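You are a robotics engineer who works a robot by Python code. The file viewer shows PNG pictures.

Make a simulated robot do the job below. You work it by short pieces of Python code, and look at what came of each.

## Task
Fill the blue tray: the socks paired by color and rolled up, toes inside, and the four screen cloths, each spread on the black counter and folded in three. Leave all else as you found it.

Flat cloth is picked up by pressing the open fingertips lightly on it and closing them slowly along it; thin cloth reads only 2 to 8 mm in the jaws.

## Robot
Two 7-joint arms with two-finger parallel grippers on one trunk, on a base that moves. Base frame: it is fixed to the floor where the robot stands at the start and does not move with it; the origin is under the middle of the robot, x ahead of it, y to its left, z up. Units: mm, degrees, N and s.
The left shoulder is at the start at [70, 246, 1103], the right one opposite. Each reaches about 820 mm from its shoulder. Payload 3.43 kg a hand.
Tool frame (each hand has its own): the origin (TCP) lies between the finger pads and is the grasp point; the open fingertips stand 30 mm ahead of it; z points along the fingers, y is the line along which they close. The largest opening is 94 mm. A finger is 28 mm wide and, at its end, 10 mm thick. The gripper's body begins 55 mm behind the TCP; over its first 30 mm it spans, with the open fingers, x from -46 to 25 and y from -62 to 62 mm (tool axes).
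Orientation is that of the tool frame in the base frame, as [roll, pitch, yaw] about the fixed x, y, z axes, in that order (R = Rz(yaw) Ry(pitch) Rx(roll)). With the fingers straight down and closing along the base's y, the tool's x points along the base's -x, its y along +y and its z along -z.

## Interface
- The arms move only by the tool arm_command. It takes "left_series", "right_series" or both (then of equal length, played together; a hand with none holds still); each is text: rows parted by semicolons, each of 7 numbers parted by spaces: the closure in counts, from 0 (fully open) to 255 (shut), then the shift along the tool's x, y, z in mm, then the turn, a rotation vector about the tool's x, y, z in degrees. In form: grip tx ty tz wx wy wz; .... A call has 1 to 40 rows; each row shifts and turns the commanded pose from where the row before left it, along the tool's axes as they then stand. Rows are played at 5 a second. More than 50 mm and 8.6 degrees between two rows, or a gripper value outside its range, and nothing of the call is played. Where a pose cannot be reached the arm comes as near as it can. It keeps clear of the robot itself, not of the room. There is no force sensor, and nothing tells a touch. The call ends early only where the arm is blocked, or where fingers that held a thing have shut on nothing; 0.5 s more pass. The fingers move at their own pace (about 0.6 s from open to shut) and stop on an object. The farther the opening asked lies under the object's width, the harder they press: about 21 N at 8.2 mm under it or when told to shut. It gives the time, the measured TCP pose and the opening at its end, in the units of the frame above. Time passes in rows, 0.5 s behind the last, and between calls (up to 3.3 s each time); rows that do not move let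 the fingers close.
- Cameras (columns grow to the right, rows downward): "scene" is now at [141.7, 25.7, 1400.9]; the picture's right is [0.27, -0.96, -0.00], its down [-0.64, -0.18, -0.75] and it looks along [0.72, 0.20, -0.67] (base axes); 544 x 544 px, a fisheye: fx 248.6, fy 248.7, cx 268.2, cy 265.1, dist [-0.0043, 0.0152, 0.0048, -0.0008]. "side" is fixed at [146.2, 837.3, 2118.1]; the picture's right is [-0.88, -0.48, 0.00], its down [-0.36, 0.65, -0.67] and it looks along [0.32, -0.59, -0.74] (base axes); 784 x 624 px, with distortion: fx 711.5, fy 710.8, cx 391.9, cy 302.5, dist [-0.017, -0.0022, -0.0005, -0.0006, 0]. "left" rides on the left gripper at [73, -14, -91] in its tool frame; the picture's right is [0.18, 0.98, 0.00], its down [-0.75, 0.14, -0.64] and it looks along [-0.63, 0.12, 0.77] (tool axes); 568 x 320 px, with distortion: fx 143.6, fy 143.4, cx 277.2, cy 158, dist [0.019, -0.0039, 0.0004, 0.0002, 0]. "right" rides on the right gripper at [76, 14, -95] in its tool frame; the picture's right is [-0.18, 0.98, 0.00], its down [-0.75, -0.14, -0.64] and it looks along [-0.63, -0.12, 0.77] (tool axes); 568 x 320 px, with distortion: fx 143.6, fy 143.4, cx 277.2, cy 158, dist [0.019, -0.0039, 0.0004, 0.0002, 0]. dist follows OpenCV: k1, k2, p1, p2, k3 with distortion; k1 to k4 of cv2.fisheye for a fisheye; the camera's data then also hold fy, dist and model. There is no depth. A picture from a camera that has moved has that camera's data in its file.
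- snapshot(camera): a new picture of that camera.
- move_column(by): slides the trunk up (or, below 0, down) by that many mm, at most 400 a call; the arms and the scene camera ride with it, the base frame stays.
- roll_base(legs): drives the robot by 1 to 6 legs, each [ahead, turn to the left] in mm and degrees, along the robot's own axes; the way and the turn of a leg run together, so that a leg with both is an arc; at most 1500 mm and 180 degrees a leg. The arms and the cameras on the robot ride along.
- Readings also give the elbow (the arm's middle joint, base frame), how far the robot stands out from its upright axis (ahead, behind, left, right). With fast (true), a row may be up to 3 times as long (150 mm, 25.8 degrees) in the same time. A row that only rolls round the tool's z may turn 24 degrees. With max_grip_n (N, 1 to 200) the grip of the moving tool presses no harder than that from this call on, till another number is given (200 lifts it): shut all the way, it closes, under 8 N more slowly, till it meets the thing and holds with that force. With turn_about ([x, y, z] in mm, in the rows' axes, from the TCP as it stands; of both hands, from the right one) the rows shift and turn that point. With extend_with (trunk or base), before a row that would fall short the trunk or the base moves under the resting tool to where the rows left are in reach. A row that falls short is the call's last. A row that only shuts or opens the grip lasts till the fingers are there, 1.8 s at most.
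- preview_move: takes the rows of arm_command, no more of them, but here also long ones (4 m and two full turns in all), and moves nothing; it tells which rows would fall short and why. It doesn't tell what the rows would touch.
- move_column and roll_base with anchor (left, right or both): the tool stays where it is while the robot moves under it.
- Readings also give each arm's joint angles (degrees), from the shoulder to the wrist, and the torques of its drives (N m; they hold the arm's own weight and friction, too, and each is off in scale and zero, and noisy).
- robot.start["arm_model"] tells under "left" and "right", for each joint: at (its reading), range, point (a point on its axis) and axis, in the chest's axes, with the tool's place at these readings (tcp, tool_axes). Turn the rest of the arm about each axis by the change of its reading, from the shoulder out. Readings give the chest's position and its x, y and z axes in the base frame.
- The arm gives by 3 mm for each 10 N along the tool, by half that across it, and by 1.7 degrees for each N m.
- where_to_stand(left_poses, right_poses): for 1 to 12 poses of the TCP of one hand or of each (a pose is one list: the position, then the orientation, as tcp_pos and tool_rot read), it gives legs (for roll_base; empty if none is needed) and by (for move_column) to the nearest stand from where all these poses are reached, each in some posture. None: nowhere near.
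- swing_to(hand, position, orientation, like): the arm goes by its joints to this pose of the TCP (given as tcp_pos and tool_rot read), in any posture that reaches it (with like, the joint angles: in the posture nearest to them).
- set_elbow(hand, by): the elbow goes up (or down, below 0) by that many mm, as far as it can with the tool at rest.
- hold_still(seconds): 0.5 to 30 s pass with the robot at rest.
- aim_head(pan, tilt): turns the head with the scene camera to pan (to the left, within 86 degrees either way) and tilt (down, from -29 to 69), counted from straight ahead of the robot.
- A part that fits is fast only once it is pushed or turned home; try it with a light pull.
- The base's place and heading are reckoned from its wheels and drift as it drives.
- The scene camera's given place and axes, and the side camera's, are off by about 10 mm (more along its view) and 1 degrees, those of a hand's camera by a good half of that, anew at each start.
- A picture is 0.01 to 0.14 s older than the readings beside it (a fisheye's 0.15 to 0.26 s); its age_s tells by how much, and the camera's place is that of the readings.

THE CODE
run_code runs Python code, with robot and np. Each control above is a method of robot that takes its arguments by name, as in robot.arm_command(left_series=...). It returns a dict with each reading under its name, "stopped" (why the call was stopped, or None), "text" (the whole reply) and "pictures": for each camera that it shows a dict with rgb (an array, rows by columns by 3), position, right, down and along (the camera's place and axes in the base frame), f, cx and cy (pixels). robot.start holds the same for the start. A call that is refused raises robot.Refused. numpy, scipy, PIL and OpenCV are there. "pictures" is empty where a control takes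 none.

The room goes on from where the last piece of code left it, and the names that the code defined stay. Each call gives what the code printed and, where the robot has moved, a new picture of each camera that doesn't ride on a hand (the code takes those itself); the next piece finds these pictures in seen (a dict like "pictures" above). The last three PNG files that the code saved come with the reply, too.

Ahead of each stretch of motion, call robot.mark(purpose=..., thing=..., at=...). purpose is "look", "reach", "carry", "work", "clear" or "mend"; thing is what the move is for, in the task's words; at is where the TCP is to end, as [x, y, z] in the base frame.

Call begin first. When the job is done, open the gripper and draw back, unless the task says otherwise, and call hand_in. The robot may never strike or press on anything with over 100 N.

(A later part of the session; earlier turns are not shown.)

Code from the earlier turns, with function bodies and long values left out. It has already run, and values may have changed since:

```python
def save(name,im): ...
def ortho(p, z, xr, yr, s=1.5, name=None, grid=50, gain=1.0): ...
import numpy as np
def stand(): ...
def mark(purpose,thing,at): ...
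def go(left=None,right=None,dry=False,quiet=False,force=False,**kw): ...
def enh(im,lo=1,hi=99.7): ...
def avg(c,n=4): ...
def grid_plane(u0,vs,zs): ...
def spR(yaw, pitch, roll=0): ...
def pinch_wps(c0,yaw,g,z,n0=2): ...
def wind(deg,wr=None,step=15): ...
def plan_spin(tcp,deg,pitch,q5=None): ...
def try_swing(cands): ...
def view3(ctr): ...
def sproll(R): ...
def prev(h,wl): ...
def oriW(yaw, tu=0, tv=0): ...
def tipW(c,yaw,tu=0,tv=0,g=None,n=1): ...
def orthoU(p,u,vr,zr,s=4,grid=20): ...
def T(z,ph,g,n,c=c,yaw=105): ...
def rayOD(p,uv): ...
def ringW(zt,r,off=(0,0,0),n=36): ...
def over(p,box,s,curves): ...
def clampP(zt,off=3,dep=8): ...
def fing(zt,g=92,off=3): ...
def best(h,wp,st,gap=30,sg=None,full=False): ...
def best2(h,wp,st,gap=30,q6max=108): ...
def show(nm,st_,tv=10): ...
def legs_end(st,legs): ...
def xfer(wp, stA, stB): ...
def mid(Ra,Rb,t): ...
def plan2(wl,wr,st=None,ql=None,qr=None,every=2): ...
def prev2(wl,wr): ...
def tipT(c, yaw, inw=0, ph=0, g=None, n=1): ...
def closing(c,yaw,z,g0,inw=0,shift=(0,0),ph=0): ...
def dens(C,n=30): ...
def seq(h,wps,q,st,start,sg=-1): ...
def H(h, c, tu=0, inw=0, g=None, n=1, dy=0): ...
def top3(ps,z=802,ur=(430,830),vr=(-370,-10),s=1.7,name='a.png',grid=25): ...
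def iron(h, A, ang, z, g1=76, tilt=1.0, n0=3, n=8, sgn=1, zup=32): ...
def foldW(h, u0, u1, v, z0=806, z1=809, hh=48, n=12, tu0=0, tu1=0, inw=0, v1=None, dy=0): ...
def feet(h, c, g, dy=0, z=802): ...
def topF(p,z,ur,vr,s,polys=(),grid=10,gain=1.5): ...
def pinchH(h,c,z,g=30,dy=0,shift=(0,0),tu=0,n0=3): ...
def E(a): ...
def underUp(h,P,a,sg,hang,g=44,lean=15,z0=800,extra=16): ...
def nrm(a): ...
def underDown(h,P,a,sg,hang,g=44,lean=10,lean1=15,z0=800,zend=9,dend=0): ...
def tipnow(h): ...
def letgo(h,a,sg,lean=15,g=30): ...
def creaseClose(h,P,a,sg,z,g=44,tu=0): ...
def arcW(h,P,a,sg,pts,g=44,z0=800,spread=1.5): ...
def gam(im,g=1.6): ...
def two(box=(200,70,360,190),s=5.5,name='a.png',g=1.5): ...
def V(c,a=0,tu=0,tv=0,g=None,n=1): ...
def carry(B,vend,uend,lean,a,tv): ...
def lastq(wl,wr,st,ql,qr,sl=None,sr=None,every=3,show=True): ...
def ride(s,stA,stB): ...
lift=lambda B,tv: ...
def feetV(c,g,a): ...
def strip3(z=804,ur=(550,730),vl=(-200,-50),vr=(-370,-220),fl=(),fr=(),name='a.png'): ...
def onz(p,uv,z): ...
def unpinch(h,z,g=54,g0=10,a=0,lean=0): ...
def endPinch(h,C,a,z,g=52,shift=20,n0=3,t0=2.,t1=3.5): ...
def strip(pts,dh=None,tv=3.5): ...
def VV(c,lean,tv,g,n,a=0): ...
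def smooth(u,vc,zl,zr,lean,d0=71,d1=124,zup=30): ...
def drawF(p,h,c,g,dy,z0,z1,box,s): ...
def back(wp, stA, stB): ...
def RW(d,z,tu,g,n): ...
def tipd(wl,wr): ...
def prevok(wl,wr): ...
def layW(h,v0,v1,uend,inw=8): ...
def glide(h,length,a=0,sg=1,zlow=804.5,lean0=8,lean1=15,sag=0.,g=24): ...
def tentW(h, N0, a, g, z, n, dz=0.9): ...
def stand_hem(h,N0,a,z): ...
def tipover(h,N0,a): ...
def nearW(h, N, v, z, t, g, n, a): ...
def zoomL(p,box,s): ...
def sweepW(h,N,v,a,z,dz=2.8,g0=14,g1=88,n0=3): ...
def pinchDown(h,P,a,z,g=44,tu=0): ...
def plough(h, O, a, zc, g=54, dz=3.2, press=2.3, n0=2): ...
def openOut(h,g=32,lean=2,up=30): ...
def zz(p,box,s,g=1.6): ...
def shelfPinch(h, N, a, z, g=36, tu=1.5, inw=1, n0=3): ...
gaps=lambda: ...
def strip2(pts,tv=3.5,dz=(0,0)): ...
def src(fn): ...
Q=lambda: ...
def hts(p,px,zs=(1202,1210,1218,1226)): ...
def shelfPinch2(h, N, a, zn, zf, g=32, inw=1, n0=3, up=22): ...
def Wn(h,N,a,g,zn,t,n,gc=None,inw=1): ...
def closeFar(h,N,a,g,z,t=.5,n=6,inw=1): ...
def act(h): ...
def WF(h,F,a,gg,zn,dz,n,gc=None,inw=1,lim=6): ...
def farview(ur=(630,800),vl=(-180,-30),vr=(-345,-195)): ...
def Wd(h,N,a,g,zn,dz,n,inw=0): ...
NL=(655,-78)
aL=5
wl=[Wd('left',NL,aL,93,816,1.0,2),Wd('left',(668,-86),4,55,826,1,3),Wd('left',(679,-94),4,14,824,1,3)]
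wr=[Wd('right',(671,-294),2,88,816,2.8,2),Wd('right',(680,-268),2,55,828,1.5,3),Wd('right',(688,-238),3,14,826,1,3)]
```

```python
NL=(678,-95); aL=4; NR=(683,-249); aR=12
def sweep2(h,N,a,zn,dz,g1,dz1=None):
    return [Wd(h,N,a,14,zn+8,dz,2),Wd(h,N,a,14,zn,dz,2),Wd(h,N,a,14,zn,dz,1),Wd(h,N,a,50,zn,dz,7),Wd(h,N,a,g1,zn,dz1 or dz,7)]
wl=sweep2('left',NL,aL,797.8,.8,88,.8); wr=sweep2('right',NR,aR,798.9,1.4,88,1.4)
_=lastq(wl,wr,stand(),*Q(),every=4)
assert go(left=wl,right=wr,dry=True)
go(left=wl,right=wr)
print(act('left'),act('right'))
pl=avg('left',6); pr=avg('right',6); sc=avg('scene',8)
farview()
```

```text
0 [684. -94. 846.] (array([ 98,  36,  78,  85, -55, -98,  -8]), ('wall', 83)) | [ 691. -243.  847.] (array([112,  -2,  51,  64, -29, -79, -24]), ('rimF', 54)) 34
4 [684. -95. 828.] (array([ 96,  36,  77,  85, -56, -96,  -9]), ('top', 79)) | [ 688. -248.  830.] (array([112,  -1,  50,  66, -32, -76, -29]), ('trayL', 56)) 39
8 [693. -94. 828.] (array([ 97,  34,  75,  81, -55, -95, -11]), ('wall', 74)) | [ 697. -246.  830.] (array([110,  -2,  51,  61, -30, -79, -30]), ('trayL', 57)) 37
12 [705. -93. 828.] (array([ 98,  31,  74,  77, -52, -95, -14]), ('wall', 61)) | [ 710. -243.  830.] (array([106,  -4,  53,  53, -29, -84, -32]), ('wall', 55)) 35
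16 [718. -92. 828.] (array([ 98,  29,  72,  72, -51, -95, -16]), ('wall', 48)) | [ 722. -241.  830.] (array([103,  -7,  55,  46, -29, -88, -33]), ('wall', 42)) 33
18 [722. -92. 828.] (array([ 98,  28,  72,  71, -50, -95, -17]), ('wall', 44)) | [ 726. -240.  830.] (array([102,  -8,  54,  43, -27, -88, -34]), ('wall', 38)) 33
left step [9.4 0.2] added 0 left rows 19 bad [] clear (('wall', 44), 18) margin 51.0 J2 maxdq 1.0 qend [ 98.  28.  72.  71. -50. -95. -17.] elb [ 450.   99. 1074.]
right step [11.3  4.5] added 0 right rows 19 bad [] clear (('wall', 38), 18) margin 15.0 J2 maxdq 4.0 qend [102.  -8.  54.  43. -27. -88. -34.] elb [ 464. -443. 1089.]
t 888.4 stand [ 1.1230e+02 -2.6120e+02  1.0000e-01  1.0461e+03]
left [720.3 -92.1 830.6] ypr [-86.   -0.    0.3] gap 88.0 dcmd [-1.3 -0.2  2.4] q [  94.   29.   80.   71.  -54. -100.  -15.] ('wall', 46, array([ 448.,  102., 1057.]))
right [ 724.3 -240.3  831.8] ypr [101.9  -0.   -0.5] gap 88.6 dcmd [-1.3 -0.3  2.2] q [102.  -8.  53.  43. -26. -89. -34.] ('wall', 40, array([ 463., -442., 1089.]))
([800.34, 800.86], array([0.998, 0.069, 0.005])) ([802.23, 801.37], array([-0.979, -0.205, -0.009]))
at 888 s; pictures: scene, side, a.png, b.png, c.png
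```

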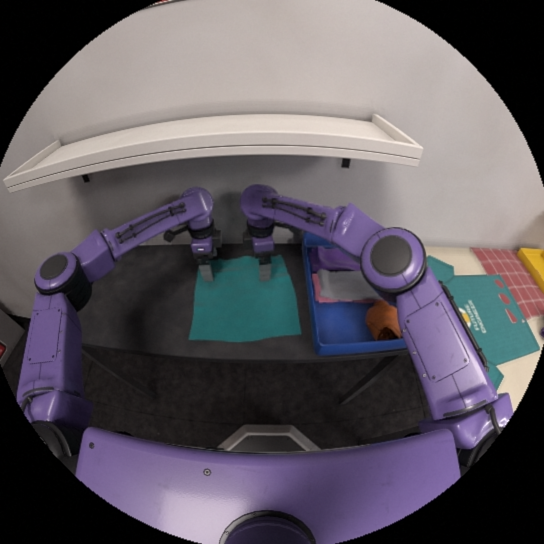

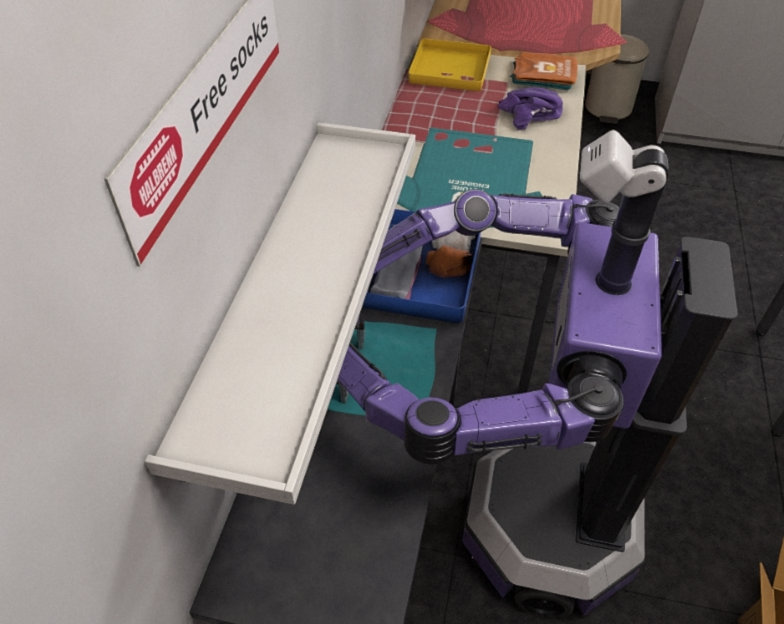

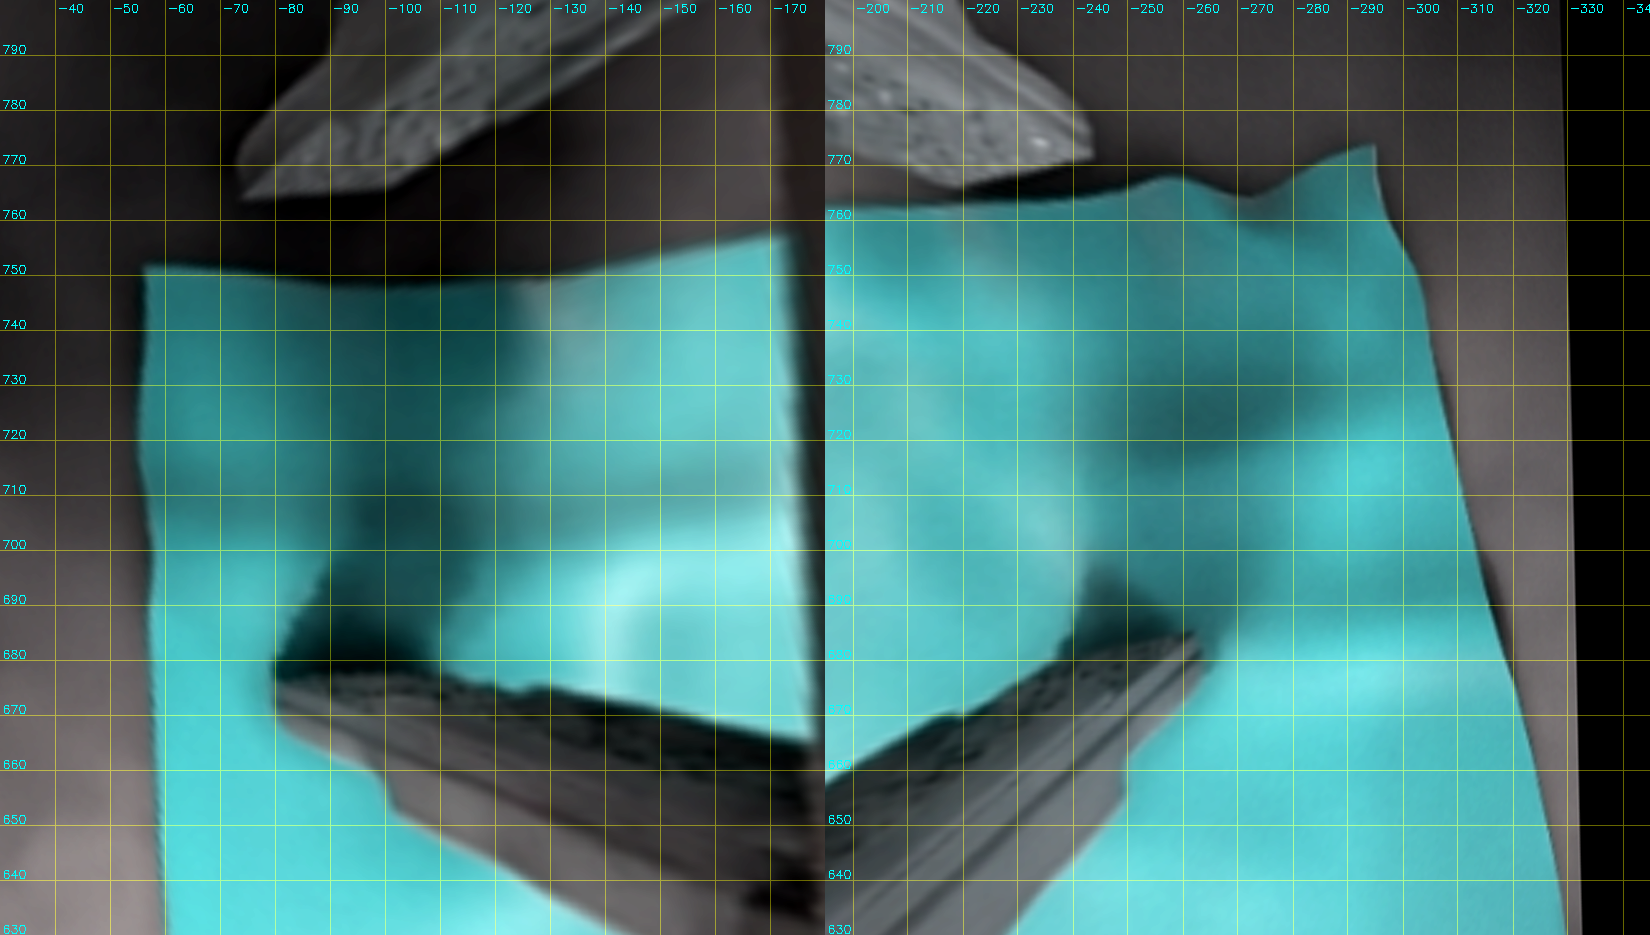

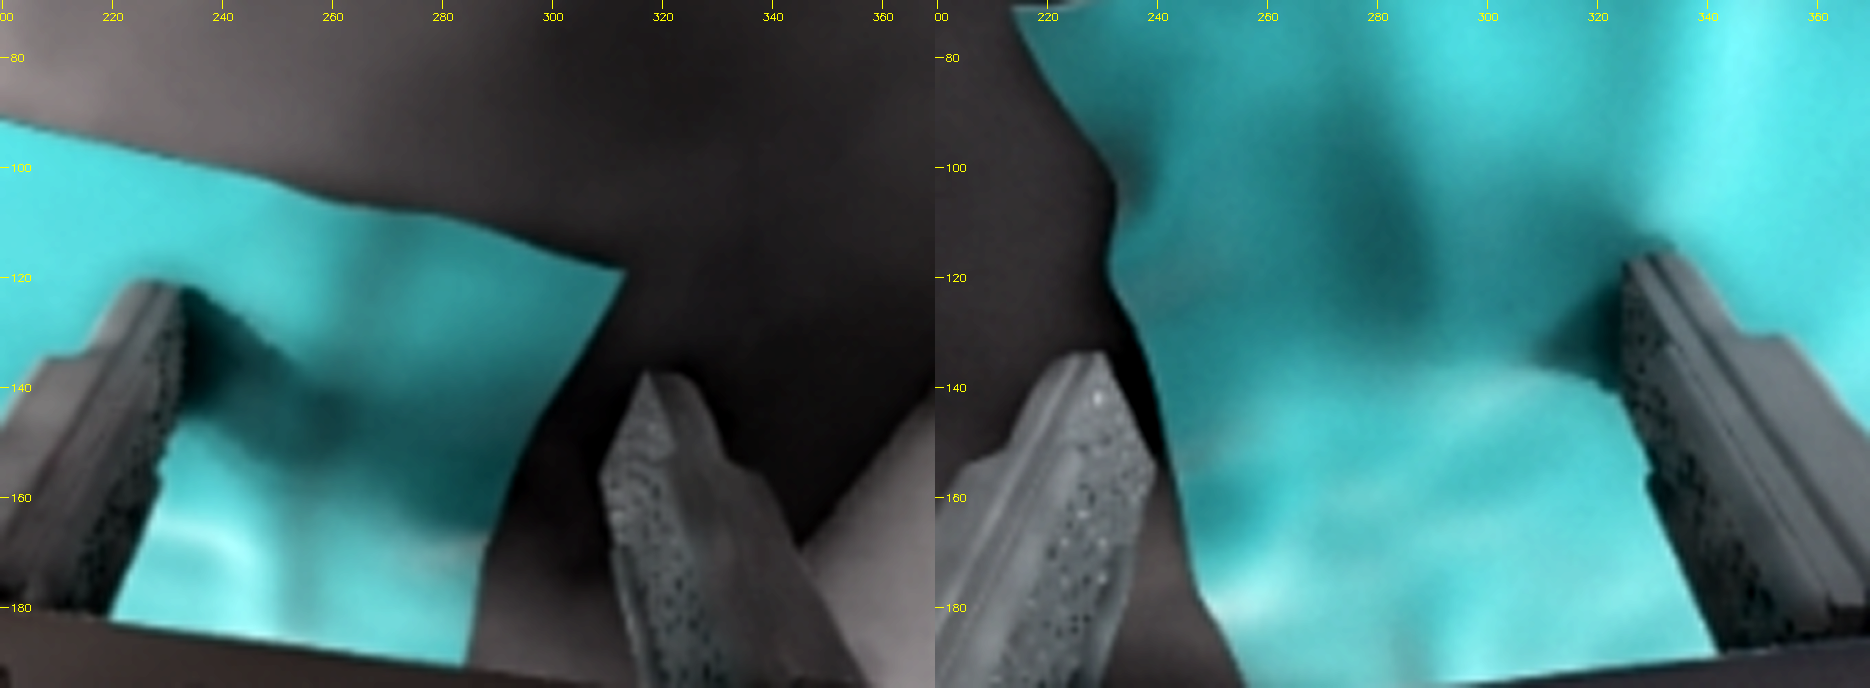

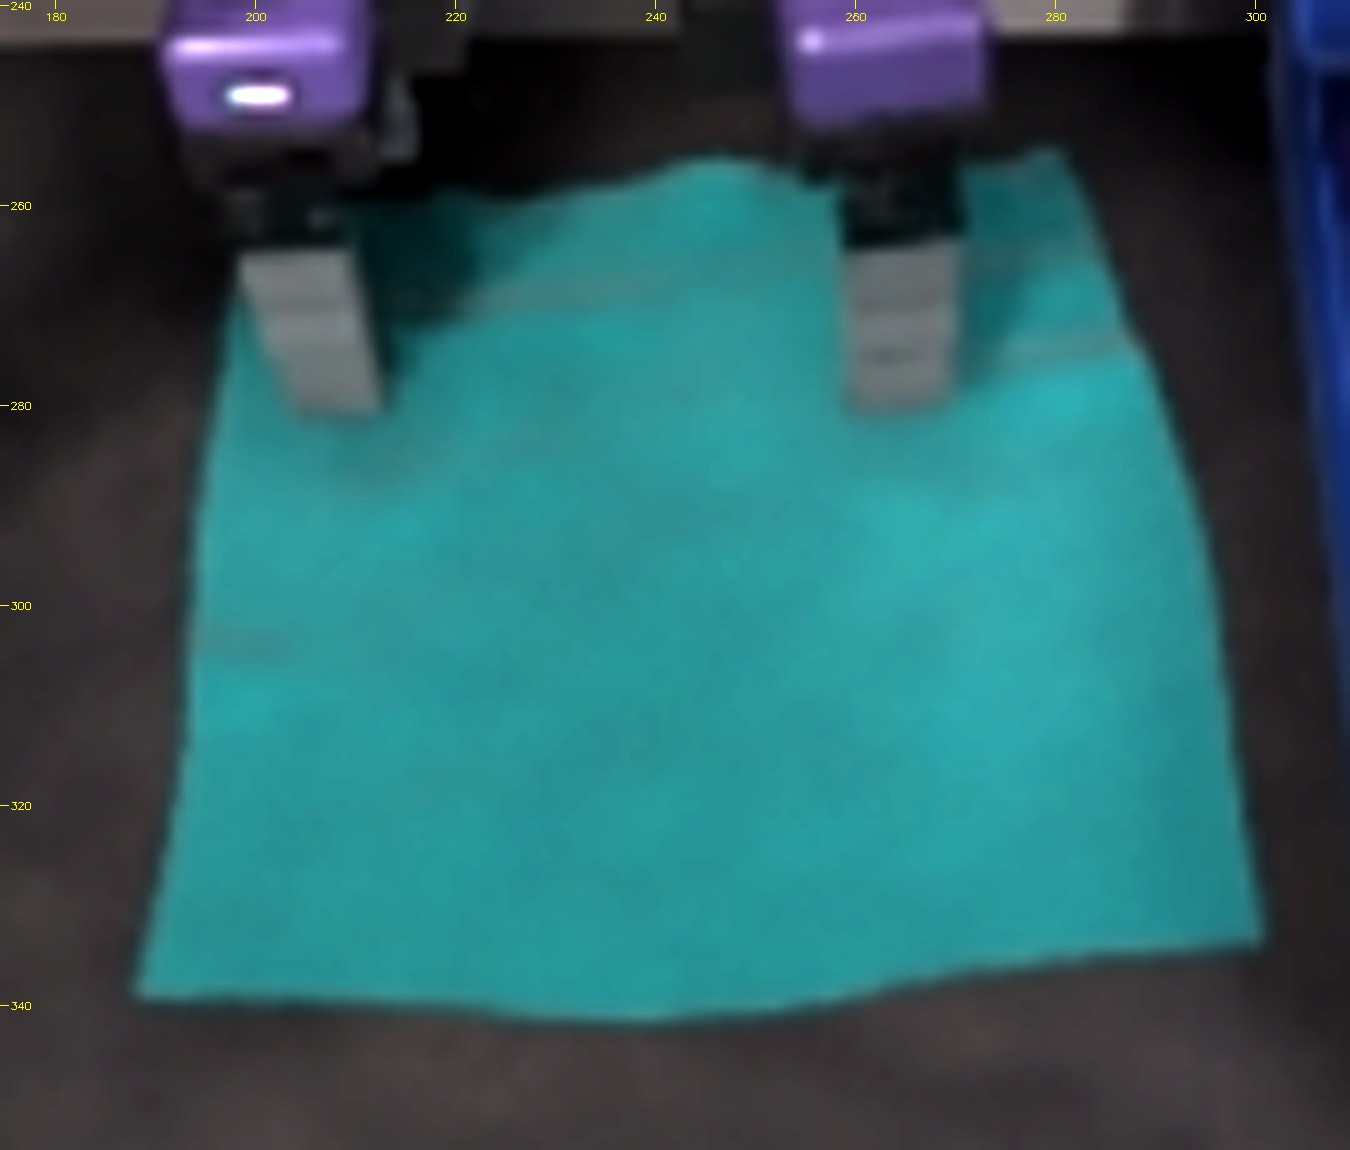

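```python
a1=2.3; PL,PR=(578,-87),(587,-310)
tl,tr=tipnow('left'),tipnow('right')
wl=[H('left',(tl[0],tl[1],814),1,0,88,2,4),H('left',(668,-90,834),1,0,66,4,3),H('left',(*PL,822),0,0,44,5,a1)]
wr=[H('right',(tr[0],tr[1],815),1,0,88,2,12),H('right',(672,-272,836),1,0,64,4,7),H('right',(*PR,822),0,0,44,5,a1)]
assert go(left=wl,right=wr,dry=True)
mark('reach','teal screen cloth (first fold line)',(582,-198,830))
go(left=wl,right=wr)
pl=avg('left');pr=avg('right');sc=avg('scene',8)
save('a.png',np.hstack([topF(pl,801,(470,660),(-160,-20),5,feet('left',PL,44,a1),gain=1.0),topF(pr,801,(470,660),(-400,-220),5,feet('right',PR,44,a1),gain=1.0)]))
save('c.png',enh(ortho(sc,801,(460,800),(-400,-10),s=2.6,grid=25),.5,99.9))
save('b.png',np.hstack([topF(pr,856,(470,720),(-400,-280),4,gain=1.2),topF(sc,856,(470,720),(-400,-280),4,gain=1.5),topF(pr,801,(470,720),(-400,-280),4,gain=1.2)]))
```

```text
left step [21.4  0.3] added 0 left rows 11 bad [] clear (('wall', 45), 0) margin 33.0 J4 maxdq 6.0 qend [ 100.   50.   78.  111.  -54. -101.    4.] elb [ 388.  188. 1077.]
right step [22.2  1.3] added 0 right rows 11 bad [] clear (('trayL', 32), 10) margin 15.0 J2 maxdq 9.0 qend [124.  16.  51.  99. -38. -72.  -9.] elb [ 429. -567. 1190.]
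t 891.2 stand [ 1.1370e+02 -2.6080e+02  1.0000e-01  1.0443e+03]
left [577.9 -86.7 851.3] ypr [-87.6  -0.    0.3] gap 43.5 dcmd [-0.1  0.3 -0.7] q [ 101.   50.   77.  112.  -54. -100.    4.] ('rimF', 85, array([ 389.,  189., 1077.]))
right [ 587.  -309.3  852.2] ypr [92.1  0.2 -0.2] gap 44.0 dcmd [0.  0.7 0.2] q [126.  15.  49. 100. -36. -69. -11.] ('trayL', 32, array([ 425., -560., 1199.]))
at 891 s; pictures: scene, side, a.png, c.png, b.png
```

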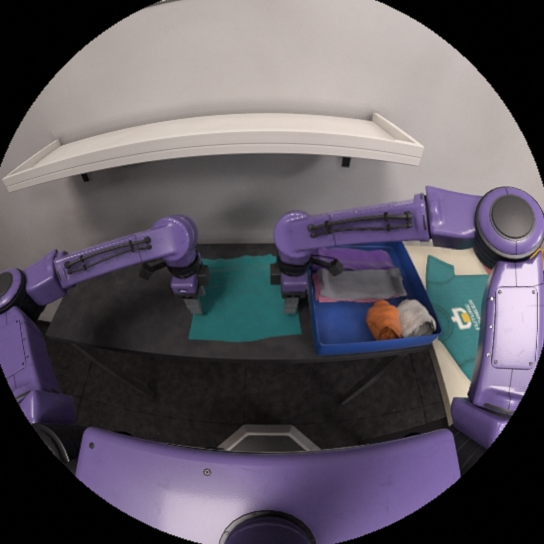

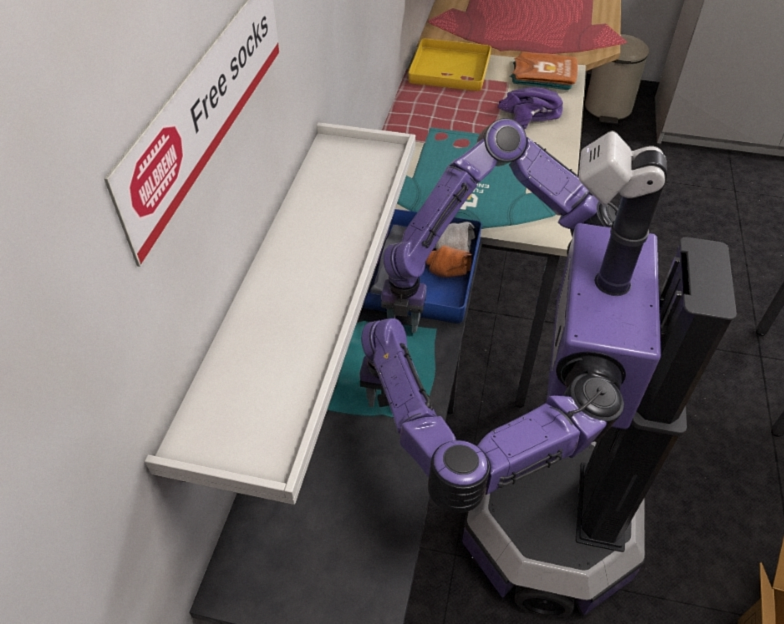

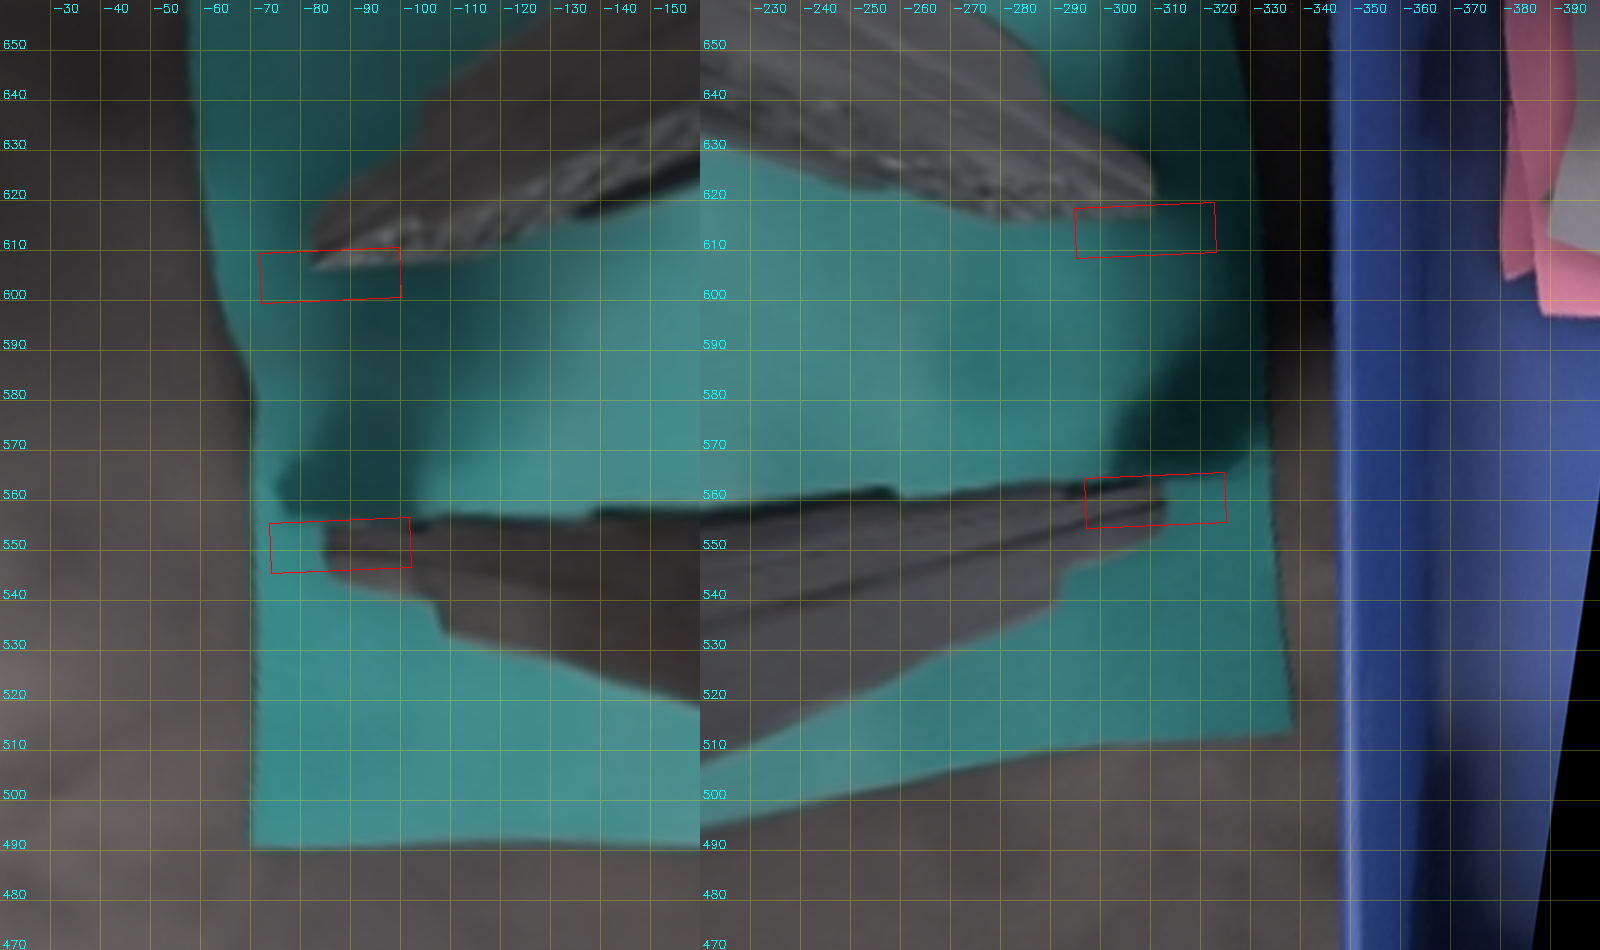

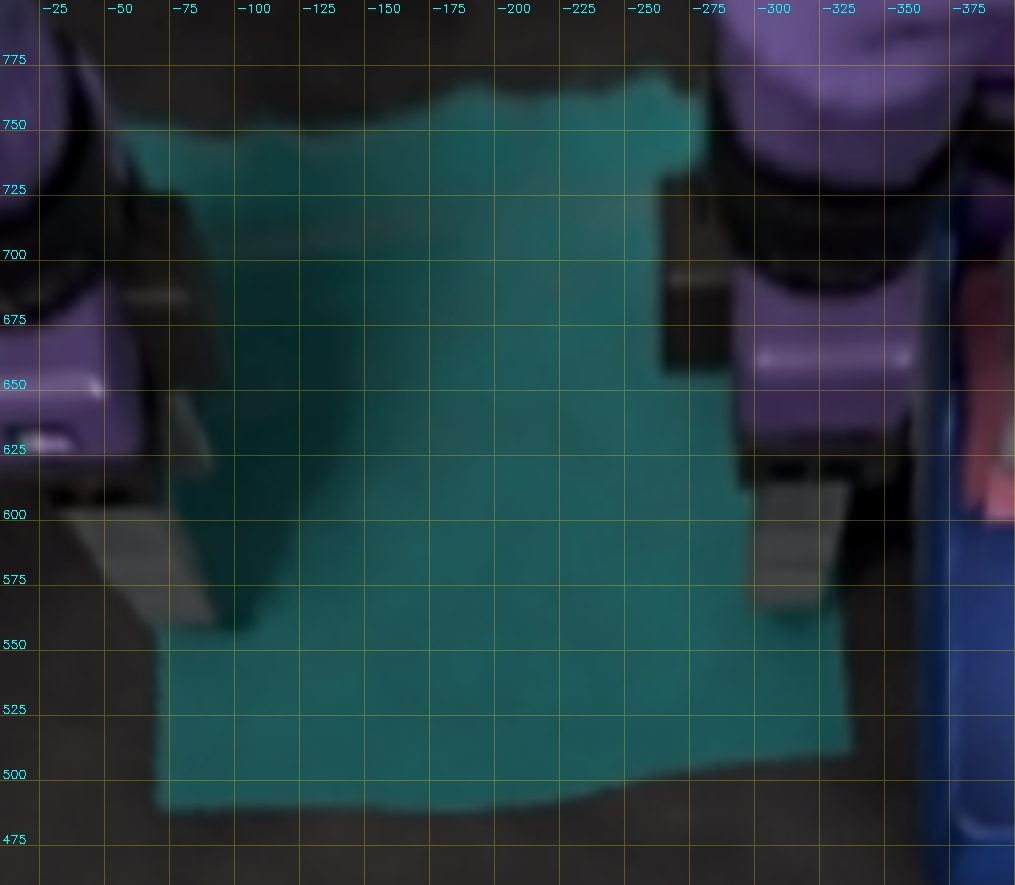

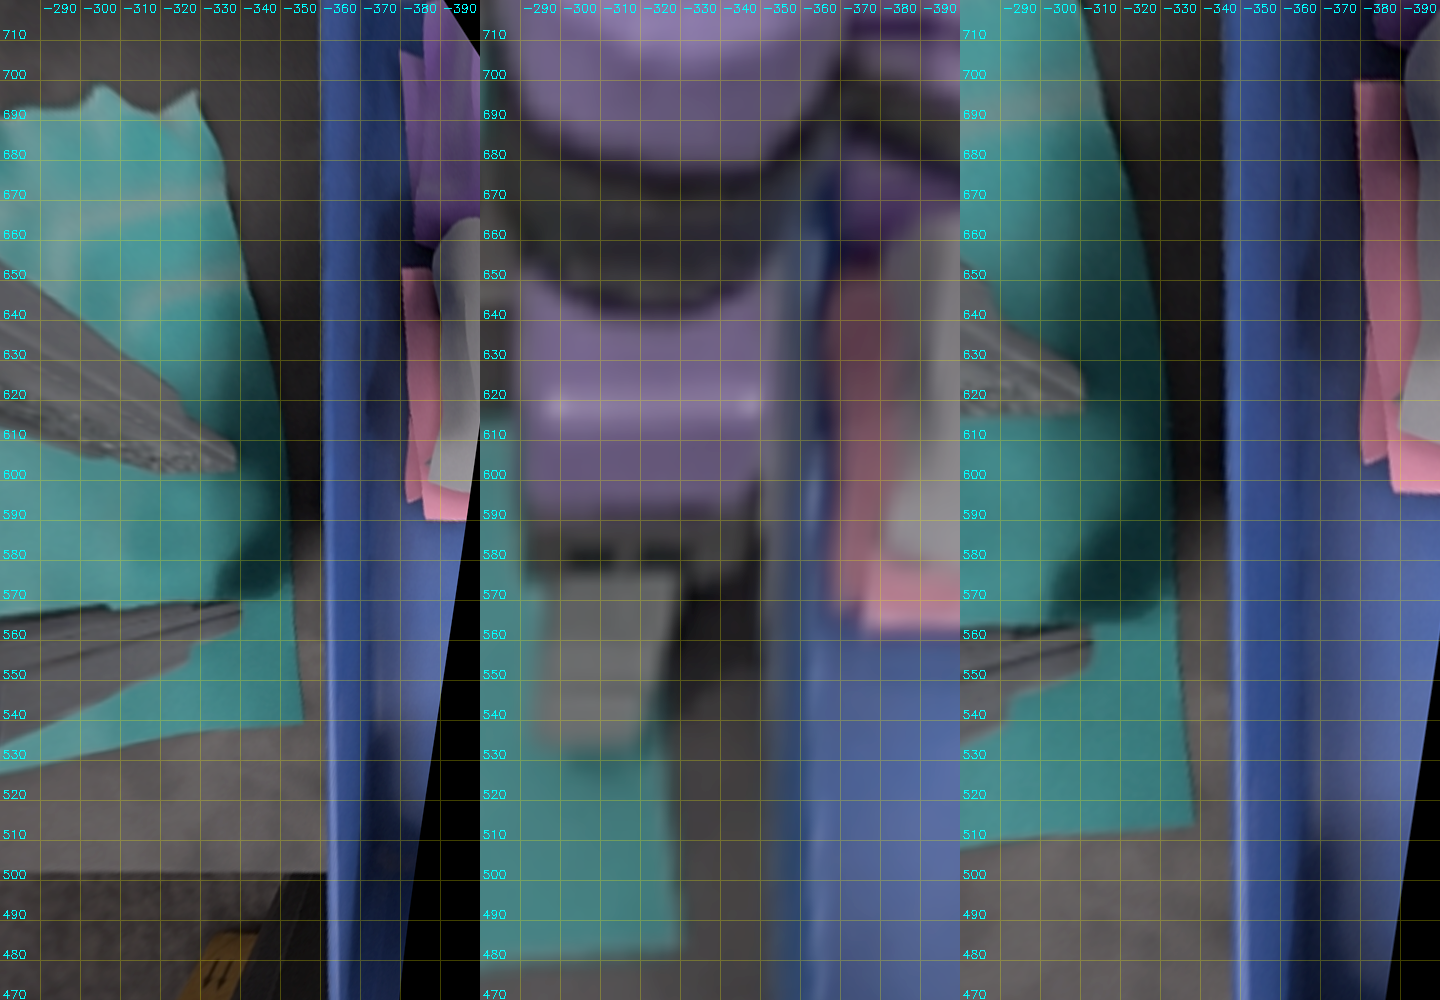

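```python
a1=5; PL,PR=(570,-90),(589.5,-311)
wl=pinchDown('left',PL,a1,798.5)+creaseClose('left',PL,a1,1,798.5)
wr=pinchDown('right',PR,a1,799.3)+creaseClose('right',PR,a1,1,799.3)
assert go(left=wl,right=wr,dry=True)
mark('work','teal screen cloth (first fold)',(582,-180,836))
r=go(left=wl,right=wr)
print(gaps())
pl=avg('left');pr=avg('right')
two((200,70,360,190),5.5,'a.png',g=1.0)
```

```text
left step [10.   1.4] added 0 left rows 16 bad [] clear (('top', 80), 3) margin 31.0 J4 maxdq 2.0 qend [106.  46.  68. 108. -56. -92.   1.] elb [ 397.  176. 1093.]
right step [8.5 1.3] added 0 right rows 16 bad [] clear (('trayL', 29), 1) margin 33.0 J2 maxdq 2.0 qend [125.  11.  44.  94. -33. -66. -20.] elb [ 433. -539. 1191.]
t 895.3 stand [ 1.1310e+02 -2.6110e+02  1.0000e-01  1.0442e+03]
left [590.1 -88.2 830.7] ypr [-85.2  -0.2   0.1] gap 2.4 dcmd [-0.8 -0.1  0. ] q [ 99.  48.  76. 108. -57. -97.   4.] ('top', 82, array([ 396.,  181., 1072.]))
right [ 610.8 -309.   831.9] ypr [95.  -0.   0.1] gap 2.4 dcmd [0.3 0.1 0.4] q [122.  13.  48.  94. -37. -70. -17.] ('trayL', 32, array([ 438., -550., 1179.]))
[2.4, 2.4]
at 895 s; pictures: scene, side, a.png
```

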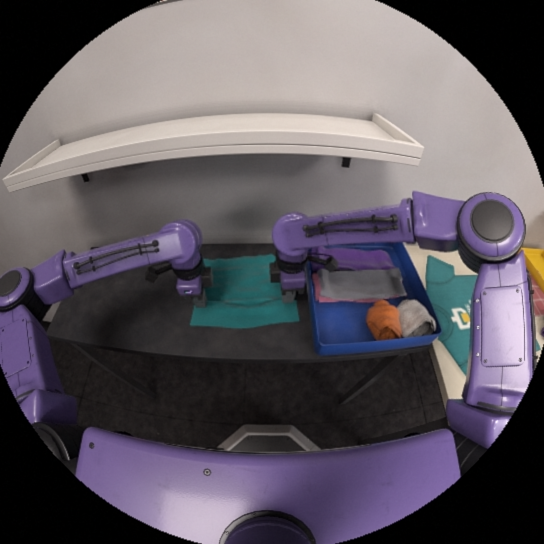

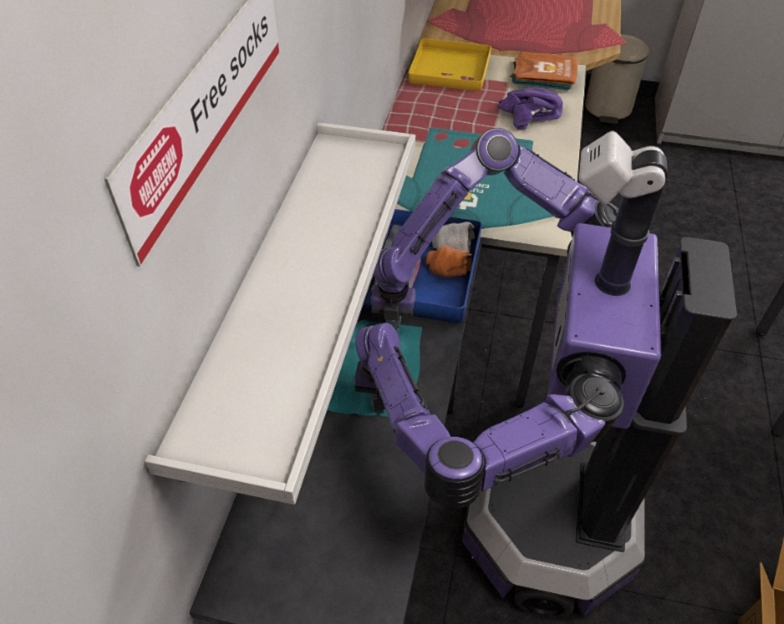

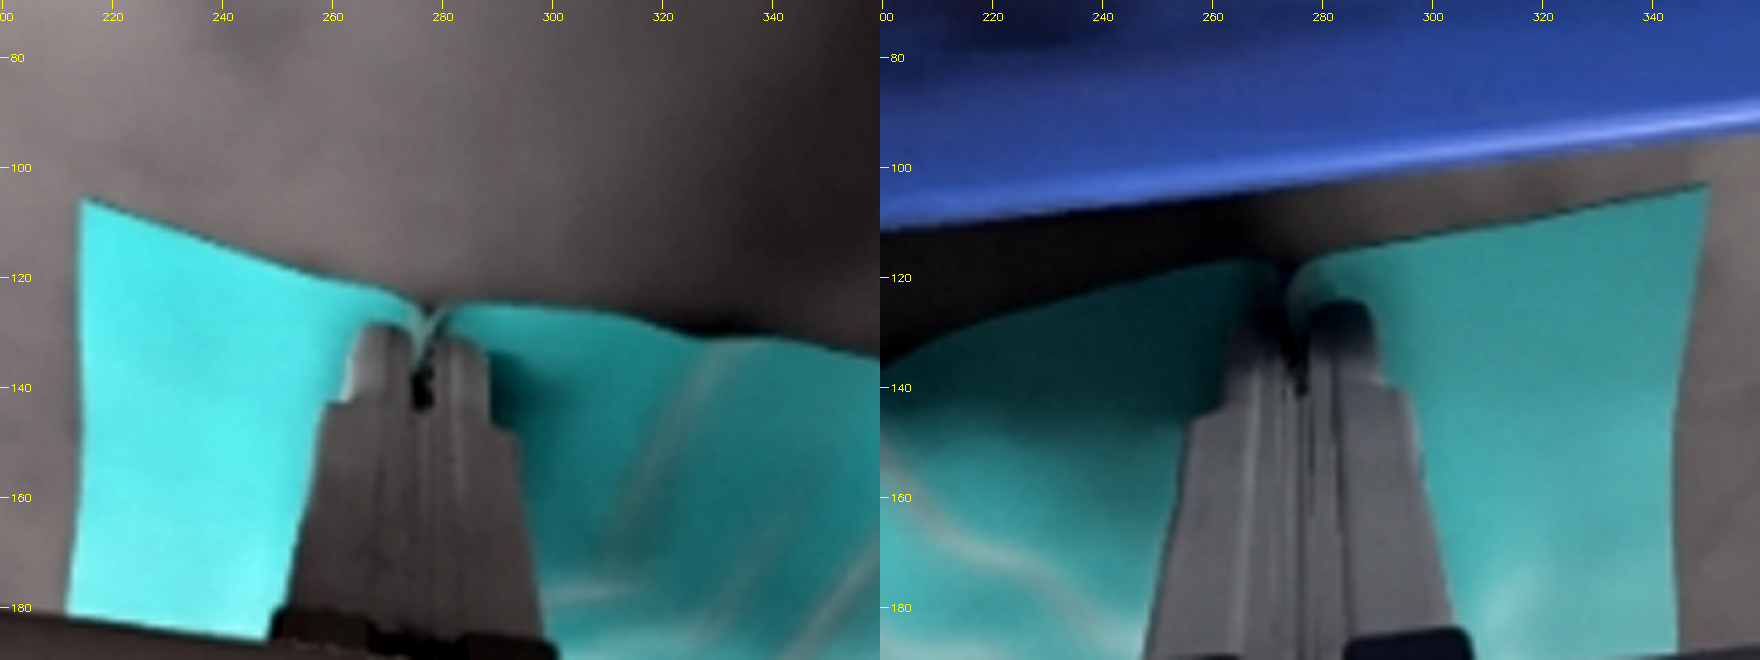

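```python
PL,PR=(562,-67),(581.5,-289.5)
def sh(h,P): return [H(h,(*(np.array(P)+E(a1)*21),805),0,0,0,5,a1)]
wl=sh('left',PL)+underUp('left',PL,a1,1,65,lean=10)+underDown('left',PL,a1,1,65,dend=-13,zend=9.5)
wr=sh('right',PR)+underUp('right',PR,a1,1,65,lean=10)+underDown('right',PR,a1,1,65,dend=-12,zend=9)
assert go(left=wl,right=wr,dry=True)
go(left=wl,right=wr)
print(gaps())
pl=avg('left');pr=avg('right');sc=avg('scene',8)
save('a.png',np.hstack([topF(pl,802,(520,790),(-160,-10),3.6,gain=1.0),topF(pr,802,(520,790),(-350,-200),3.6,gain=1.0)]))
save('c.png',enh(ortho(sc,801,(520,800),(-350,-10),s=2.8,grid=25),.5,99.9))
two((190,70,370,190),5,'b.png',g=1.0)
```

```text
left step [15.5  1.3] added 0 left rows 28 bad [] clear (('shelf', 25), 14) margin 18.0 J4 maxdq 3.0 qend [ 97.  60.  79. 126. -76. -95.  12.] elb [ 353.  221. 1059.]
right step [15.5  1.3] added 0 right rows 28 bad [] clear (('rimF', 15), 14) margin 31.0 J2 maxdq 4.0 qend [132.   9.  45. 109. -57. -52.  -0.] elb [ 412. -533. 1223.]
t 901.5 stand [ 1.1370e+02 -2.6100e+02  1.0000e-01  1.0449e+03]
left [562.2 -66.8 838.1] ypr [-85.1   0.1  15.1] gap 2.4 dcmd [-0.   0.2 -0.4] q [101.  60.  75. 127. -77. -92.  11.] ('top', 75, array([ 352.,  221., 1069.]))
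right [ 583.1 -288.9  837.9] ypr [ 95.1  -0.  -15. ] gap 2.4 dcmd [ 0.4  0.5 -0.1] q [132.   9.  45. 109. -57. -52.  -0.] ('trayL', 41, array([ 413., -532., 1223.]))
[2.4, 2.4]
at 902 s; pictures: scene, side, a.png, c.png, b.png
```

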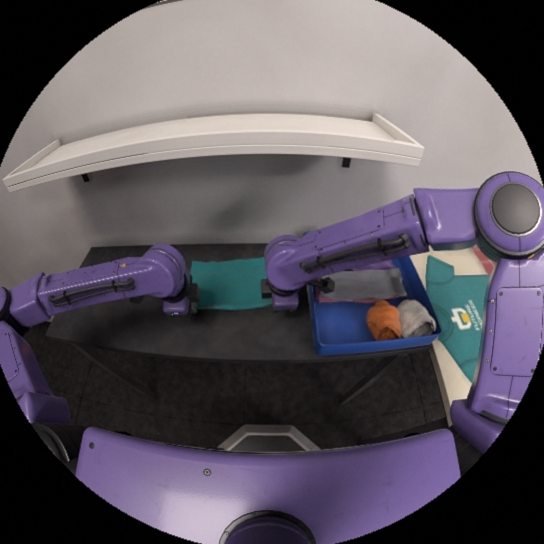

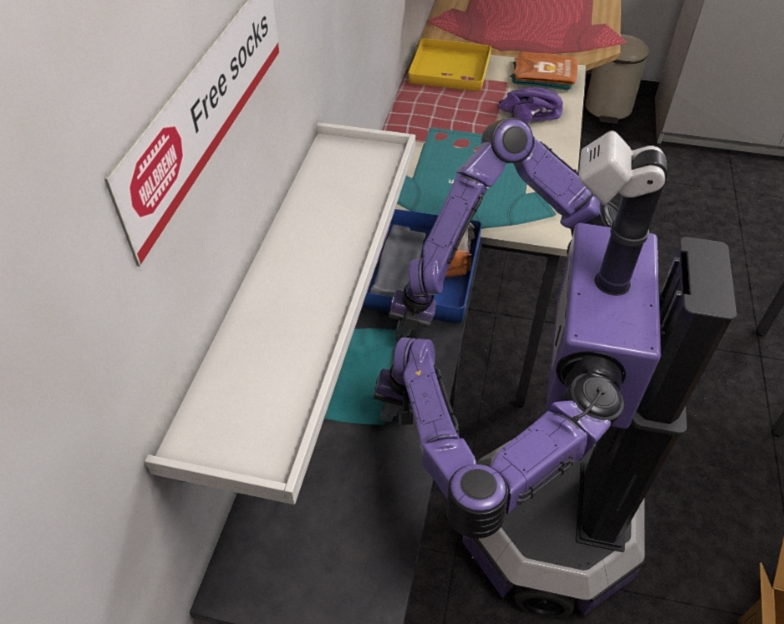

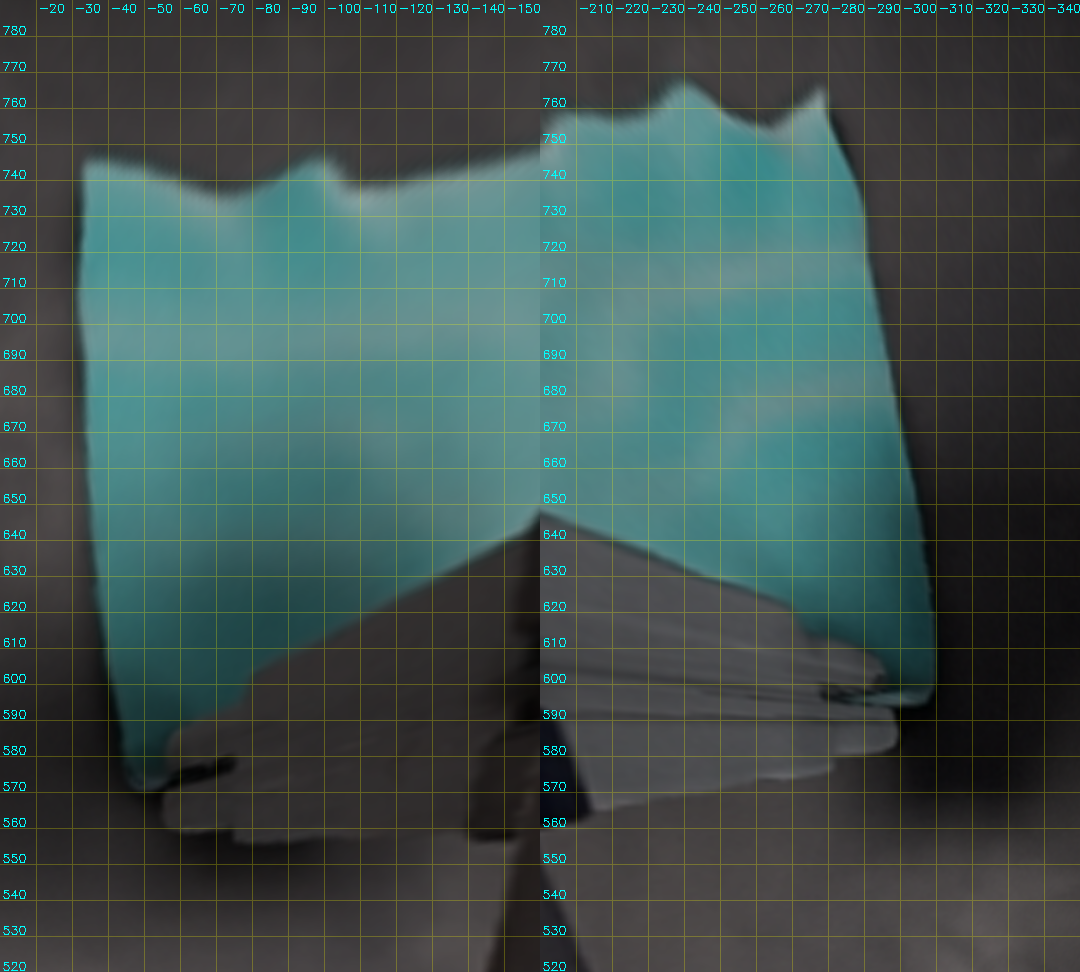

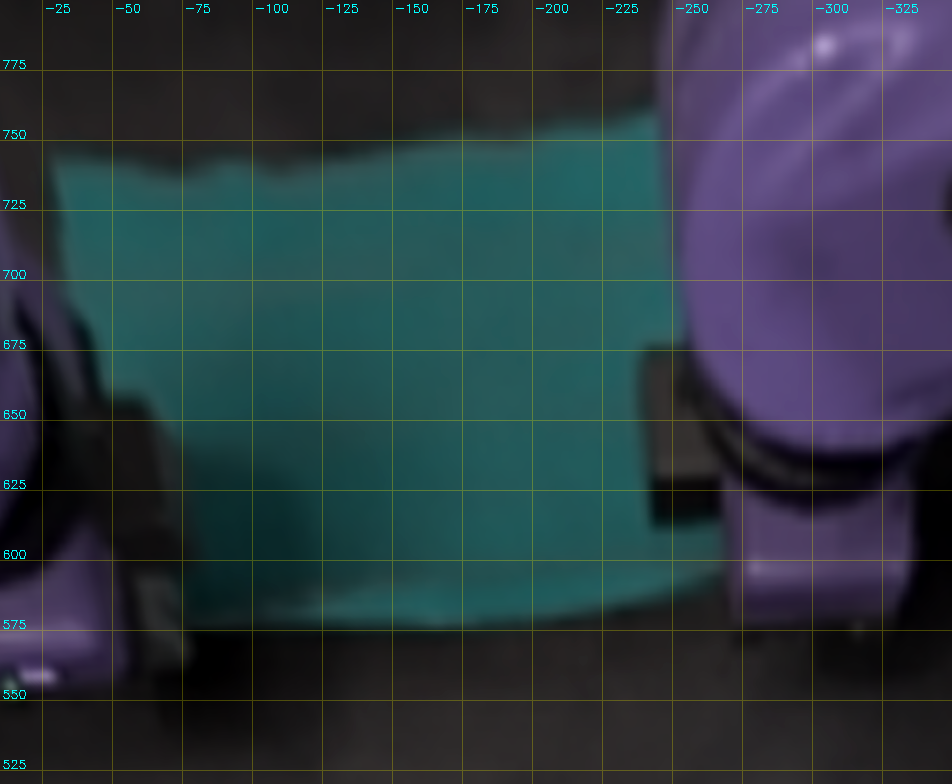

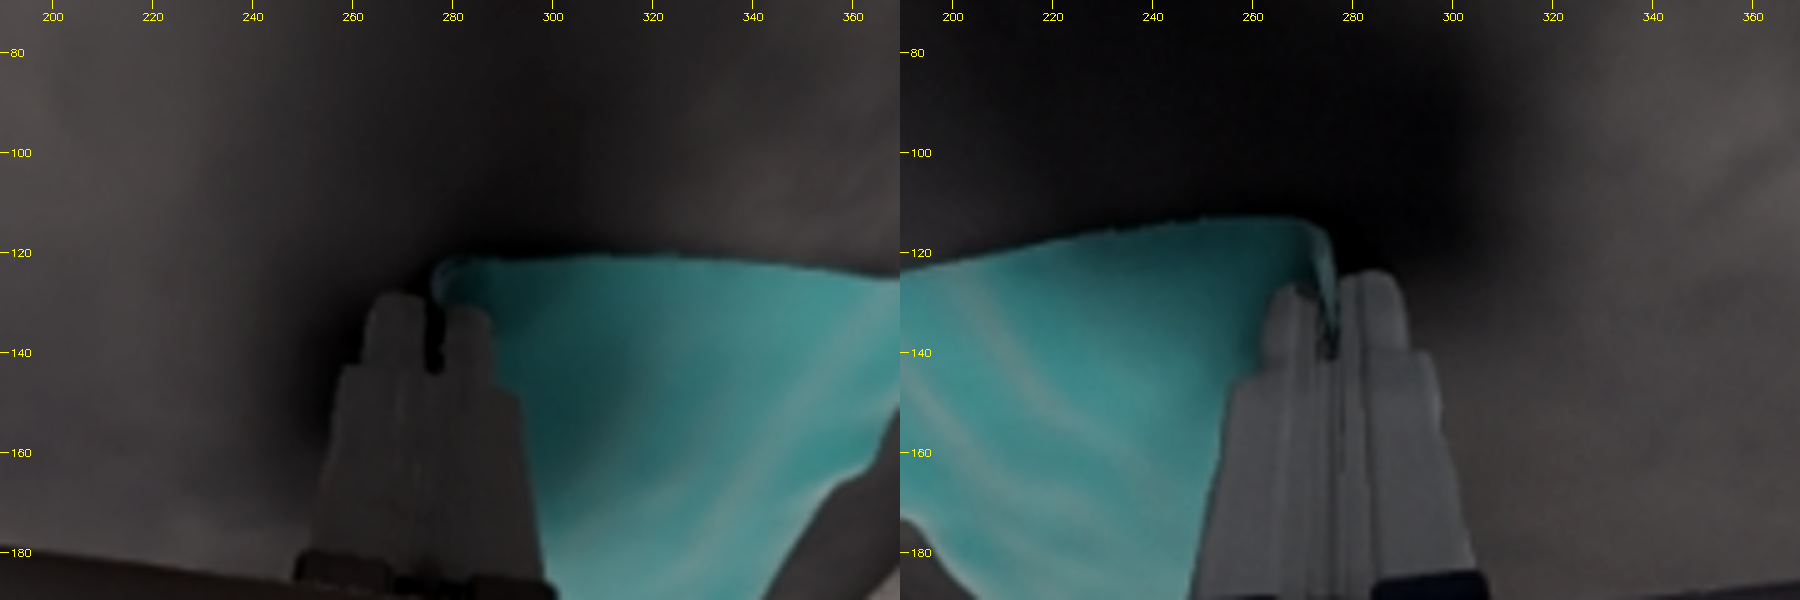

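```python
a2=4.8; QL,QR=(652,-57),(670,-282)
wl=letgo('left',a1,1)+[H('left',(608,-62,838),-1,0,44,3,a2),H('left',(*QL,824),-1.8,0,46,3,a2)]
wr=letgo('right',a1,1)+[H('right',(627,-286,838),-1,0,44,3,a2),H('right',(*QR,824),-1.8,0,46,3,a2)]
assert go(left=wl,right=wr,dry=True)
mark('reach','teal screen cloth (second fold line)',(661,-170,830))
go(left=wl,right=wr)
pl=avg('left');pr=avg('right');sc=avg('scene',8)
save('a.png',np.hstack([gam(enh(topF(pl,802,(530,780),(-150,-10),4.2,feet('left',QL,46,a2),gain=1.0),.5,99.7),1),gam(enh(topF(pr,802,(530,780),(-335,-195),4.2,feet('right',QR,46,a2),gain=1.0),.5,99.7),1)]))
save('c.png',enh(ortho(sc,801,(520,800),(-340,0),s=2.8,grid=25),.5,99.9))
two((190,70,370,190),5,'b.png',g=1.0)
```

```text
left step [22.6  3.8] added 0 left rows 13 bad [] clear (('shelf', 65), 9) margin 18.0 J4 maxdq 7.0 qend [  98.   44.   79.   92.  -50. -103.   -6.] elb [ 409.  166. 1073.]
right step [21.9  3.8] added 0 right rows 13 bad [] clear (('trayL', 42), 0) margin 29.0 J2 maxdq 7.0 qend [113.   6.  54.  71. -30. -84. -20.] elb [ 457. -515. 1145.]
t 904.9 stand [ 1.1370e+02 -2.6090e+02  1.0000e-01  1.0438e+03]
left [652.6 -56.8 853.7] ypr [-85.2  -0.2  -1.7] gap 44.3 dcmd [-0.3  0.1 -0.3] q [ 100.   44.   77.   92.  -50. -102.   -7.] ('shelf', 80, array([ 409.,  166., 1077.]))
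right [ 670.6 -282.1  854.1] ypr [95.   0.1  1.6] gap 44.3 dcmd [-0.3 -0.2  0.1] q [116.   5.  51.  72. -27. -82. -22.] ('rimF', 46, array([ 454., -509., 1153.]))
at 905 s; pictures: scene, side, a.png, c.png, b.png
```

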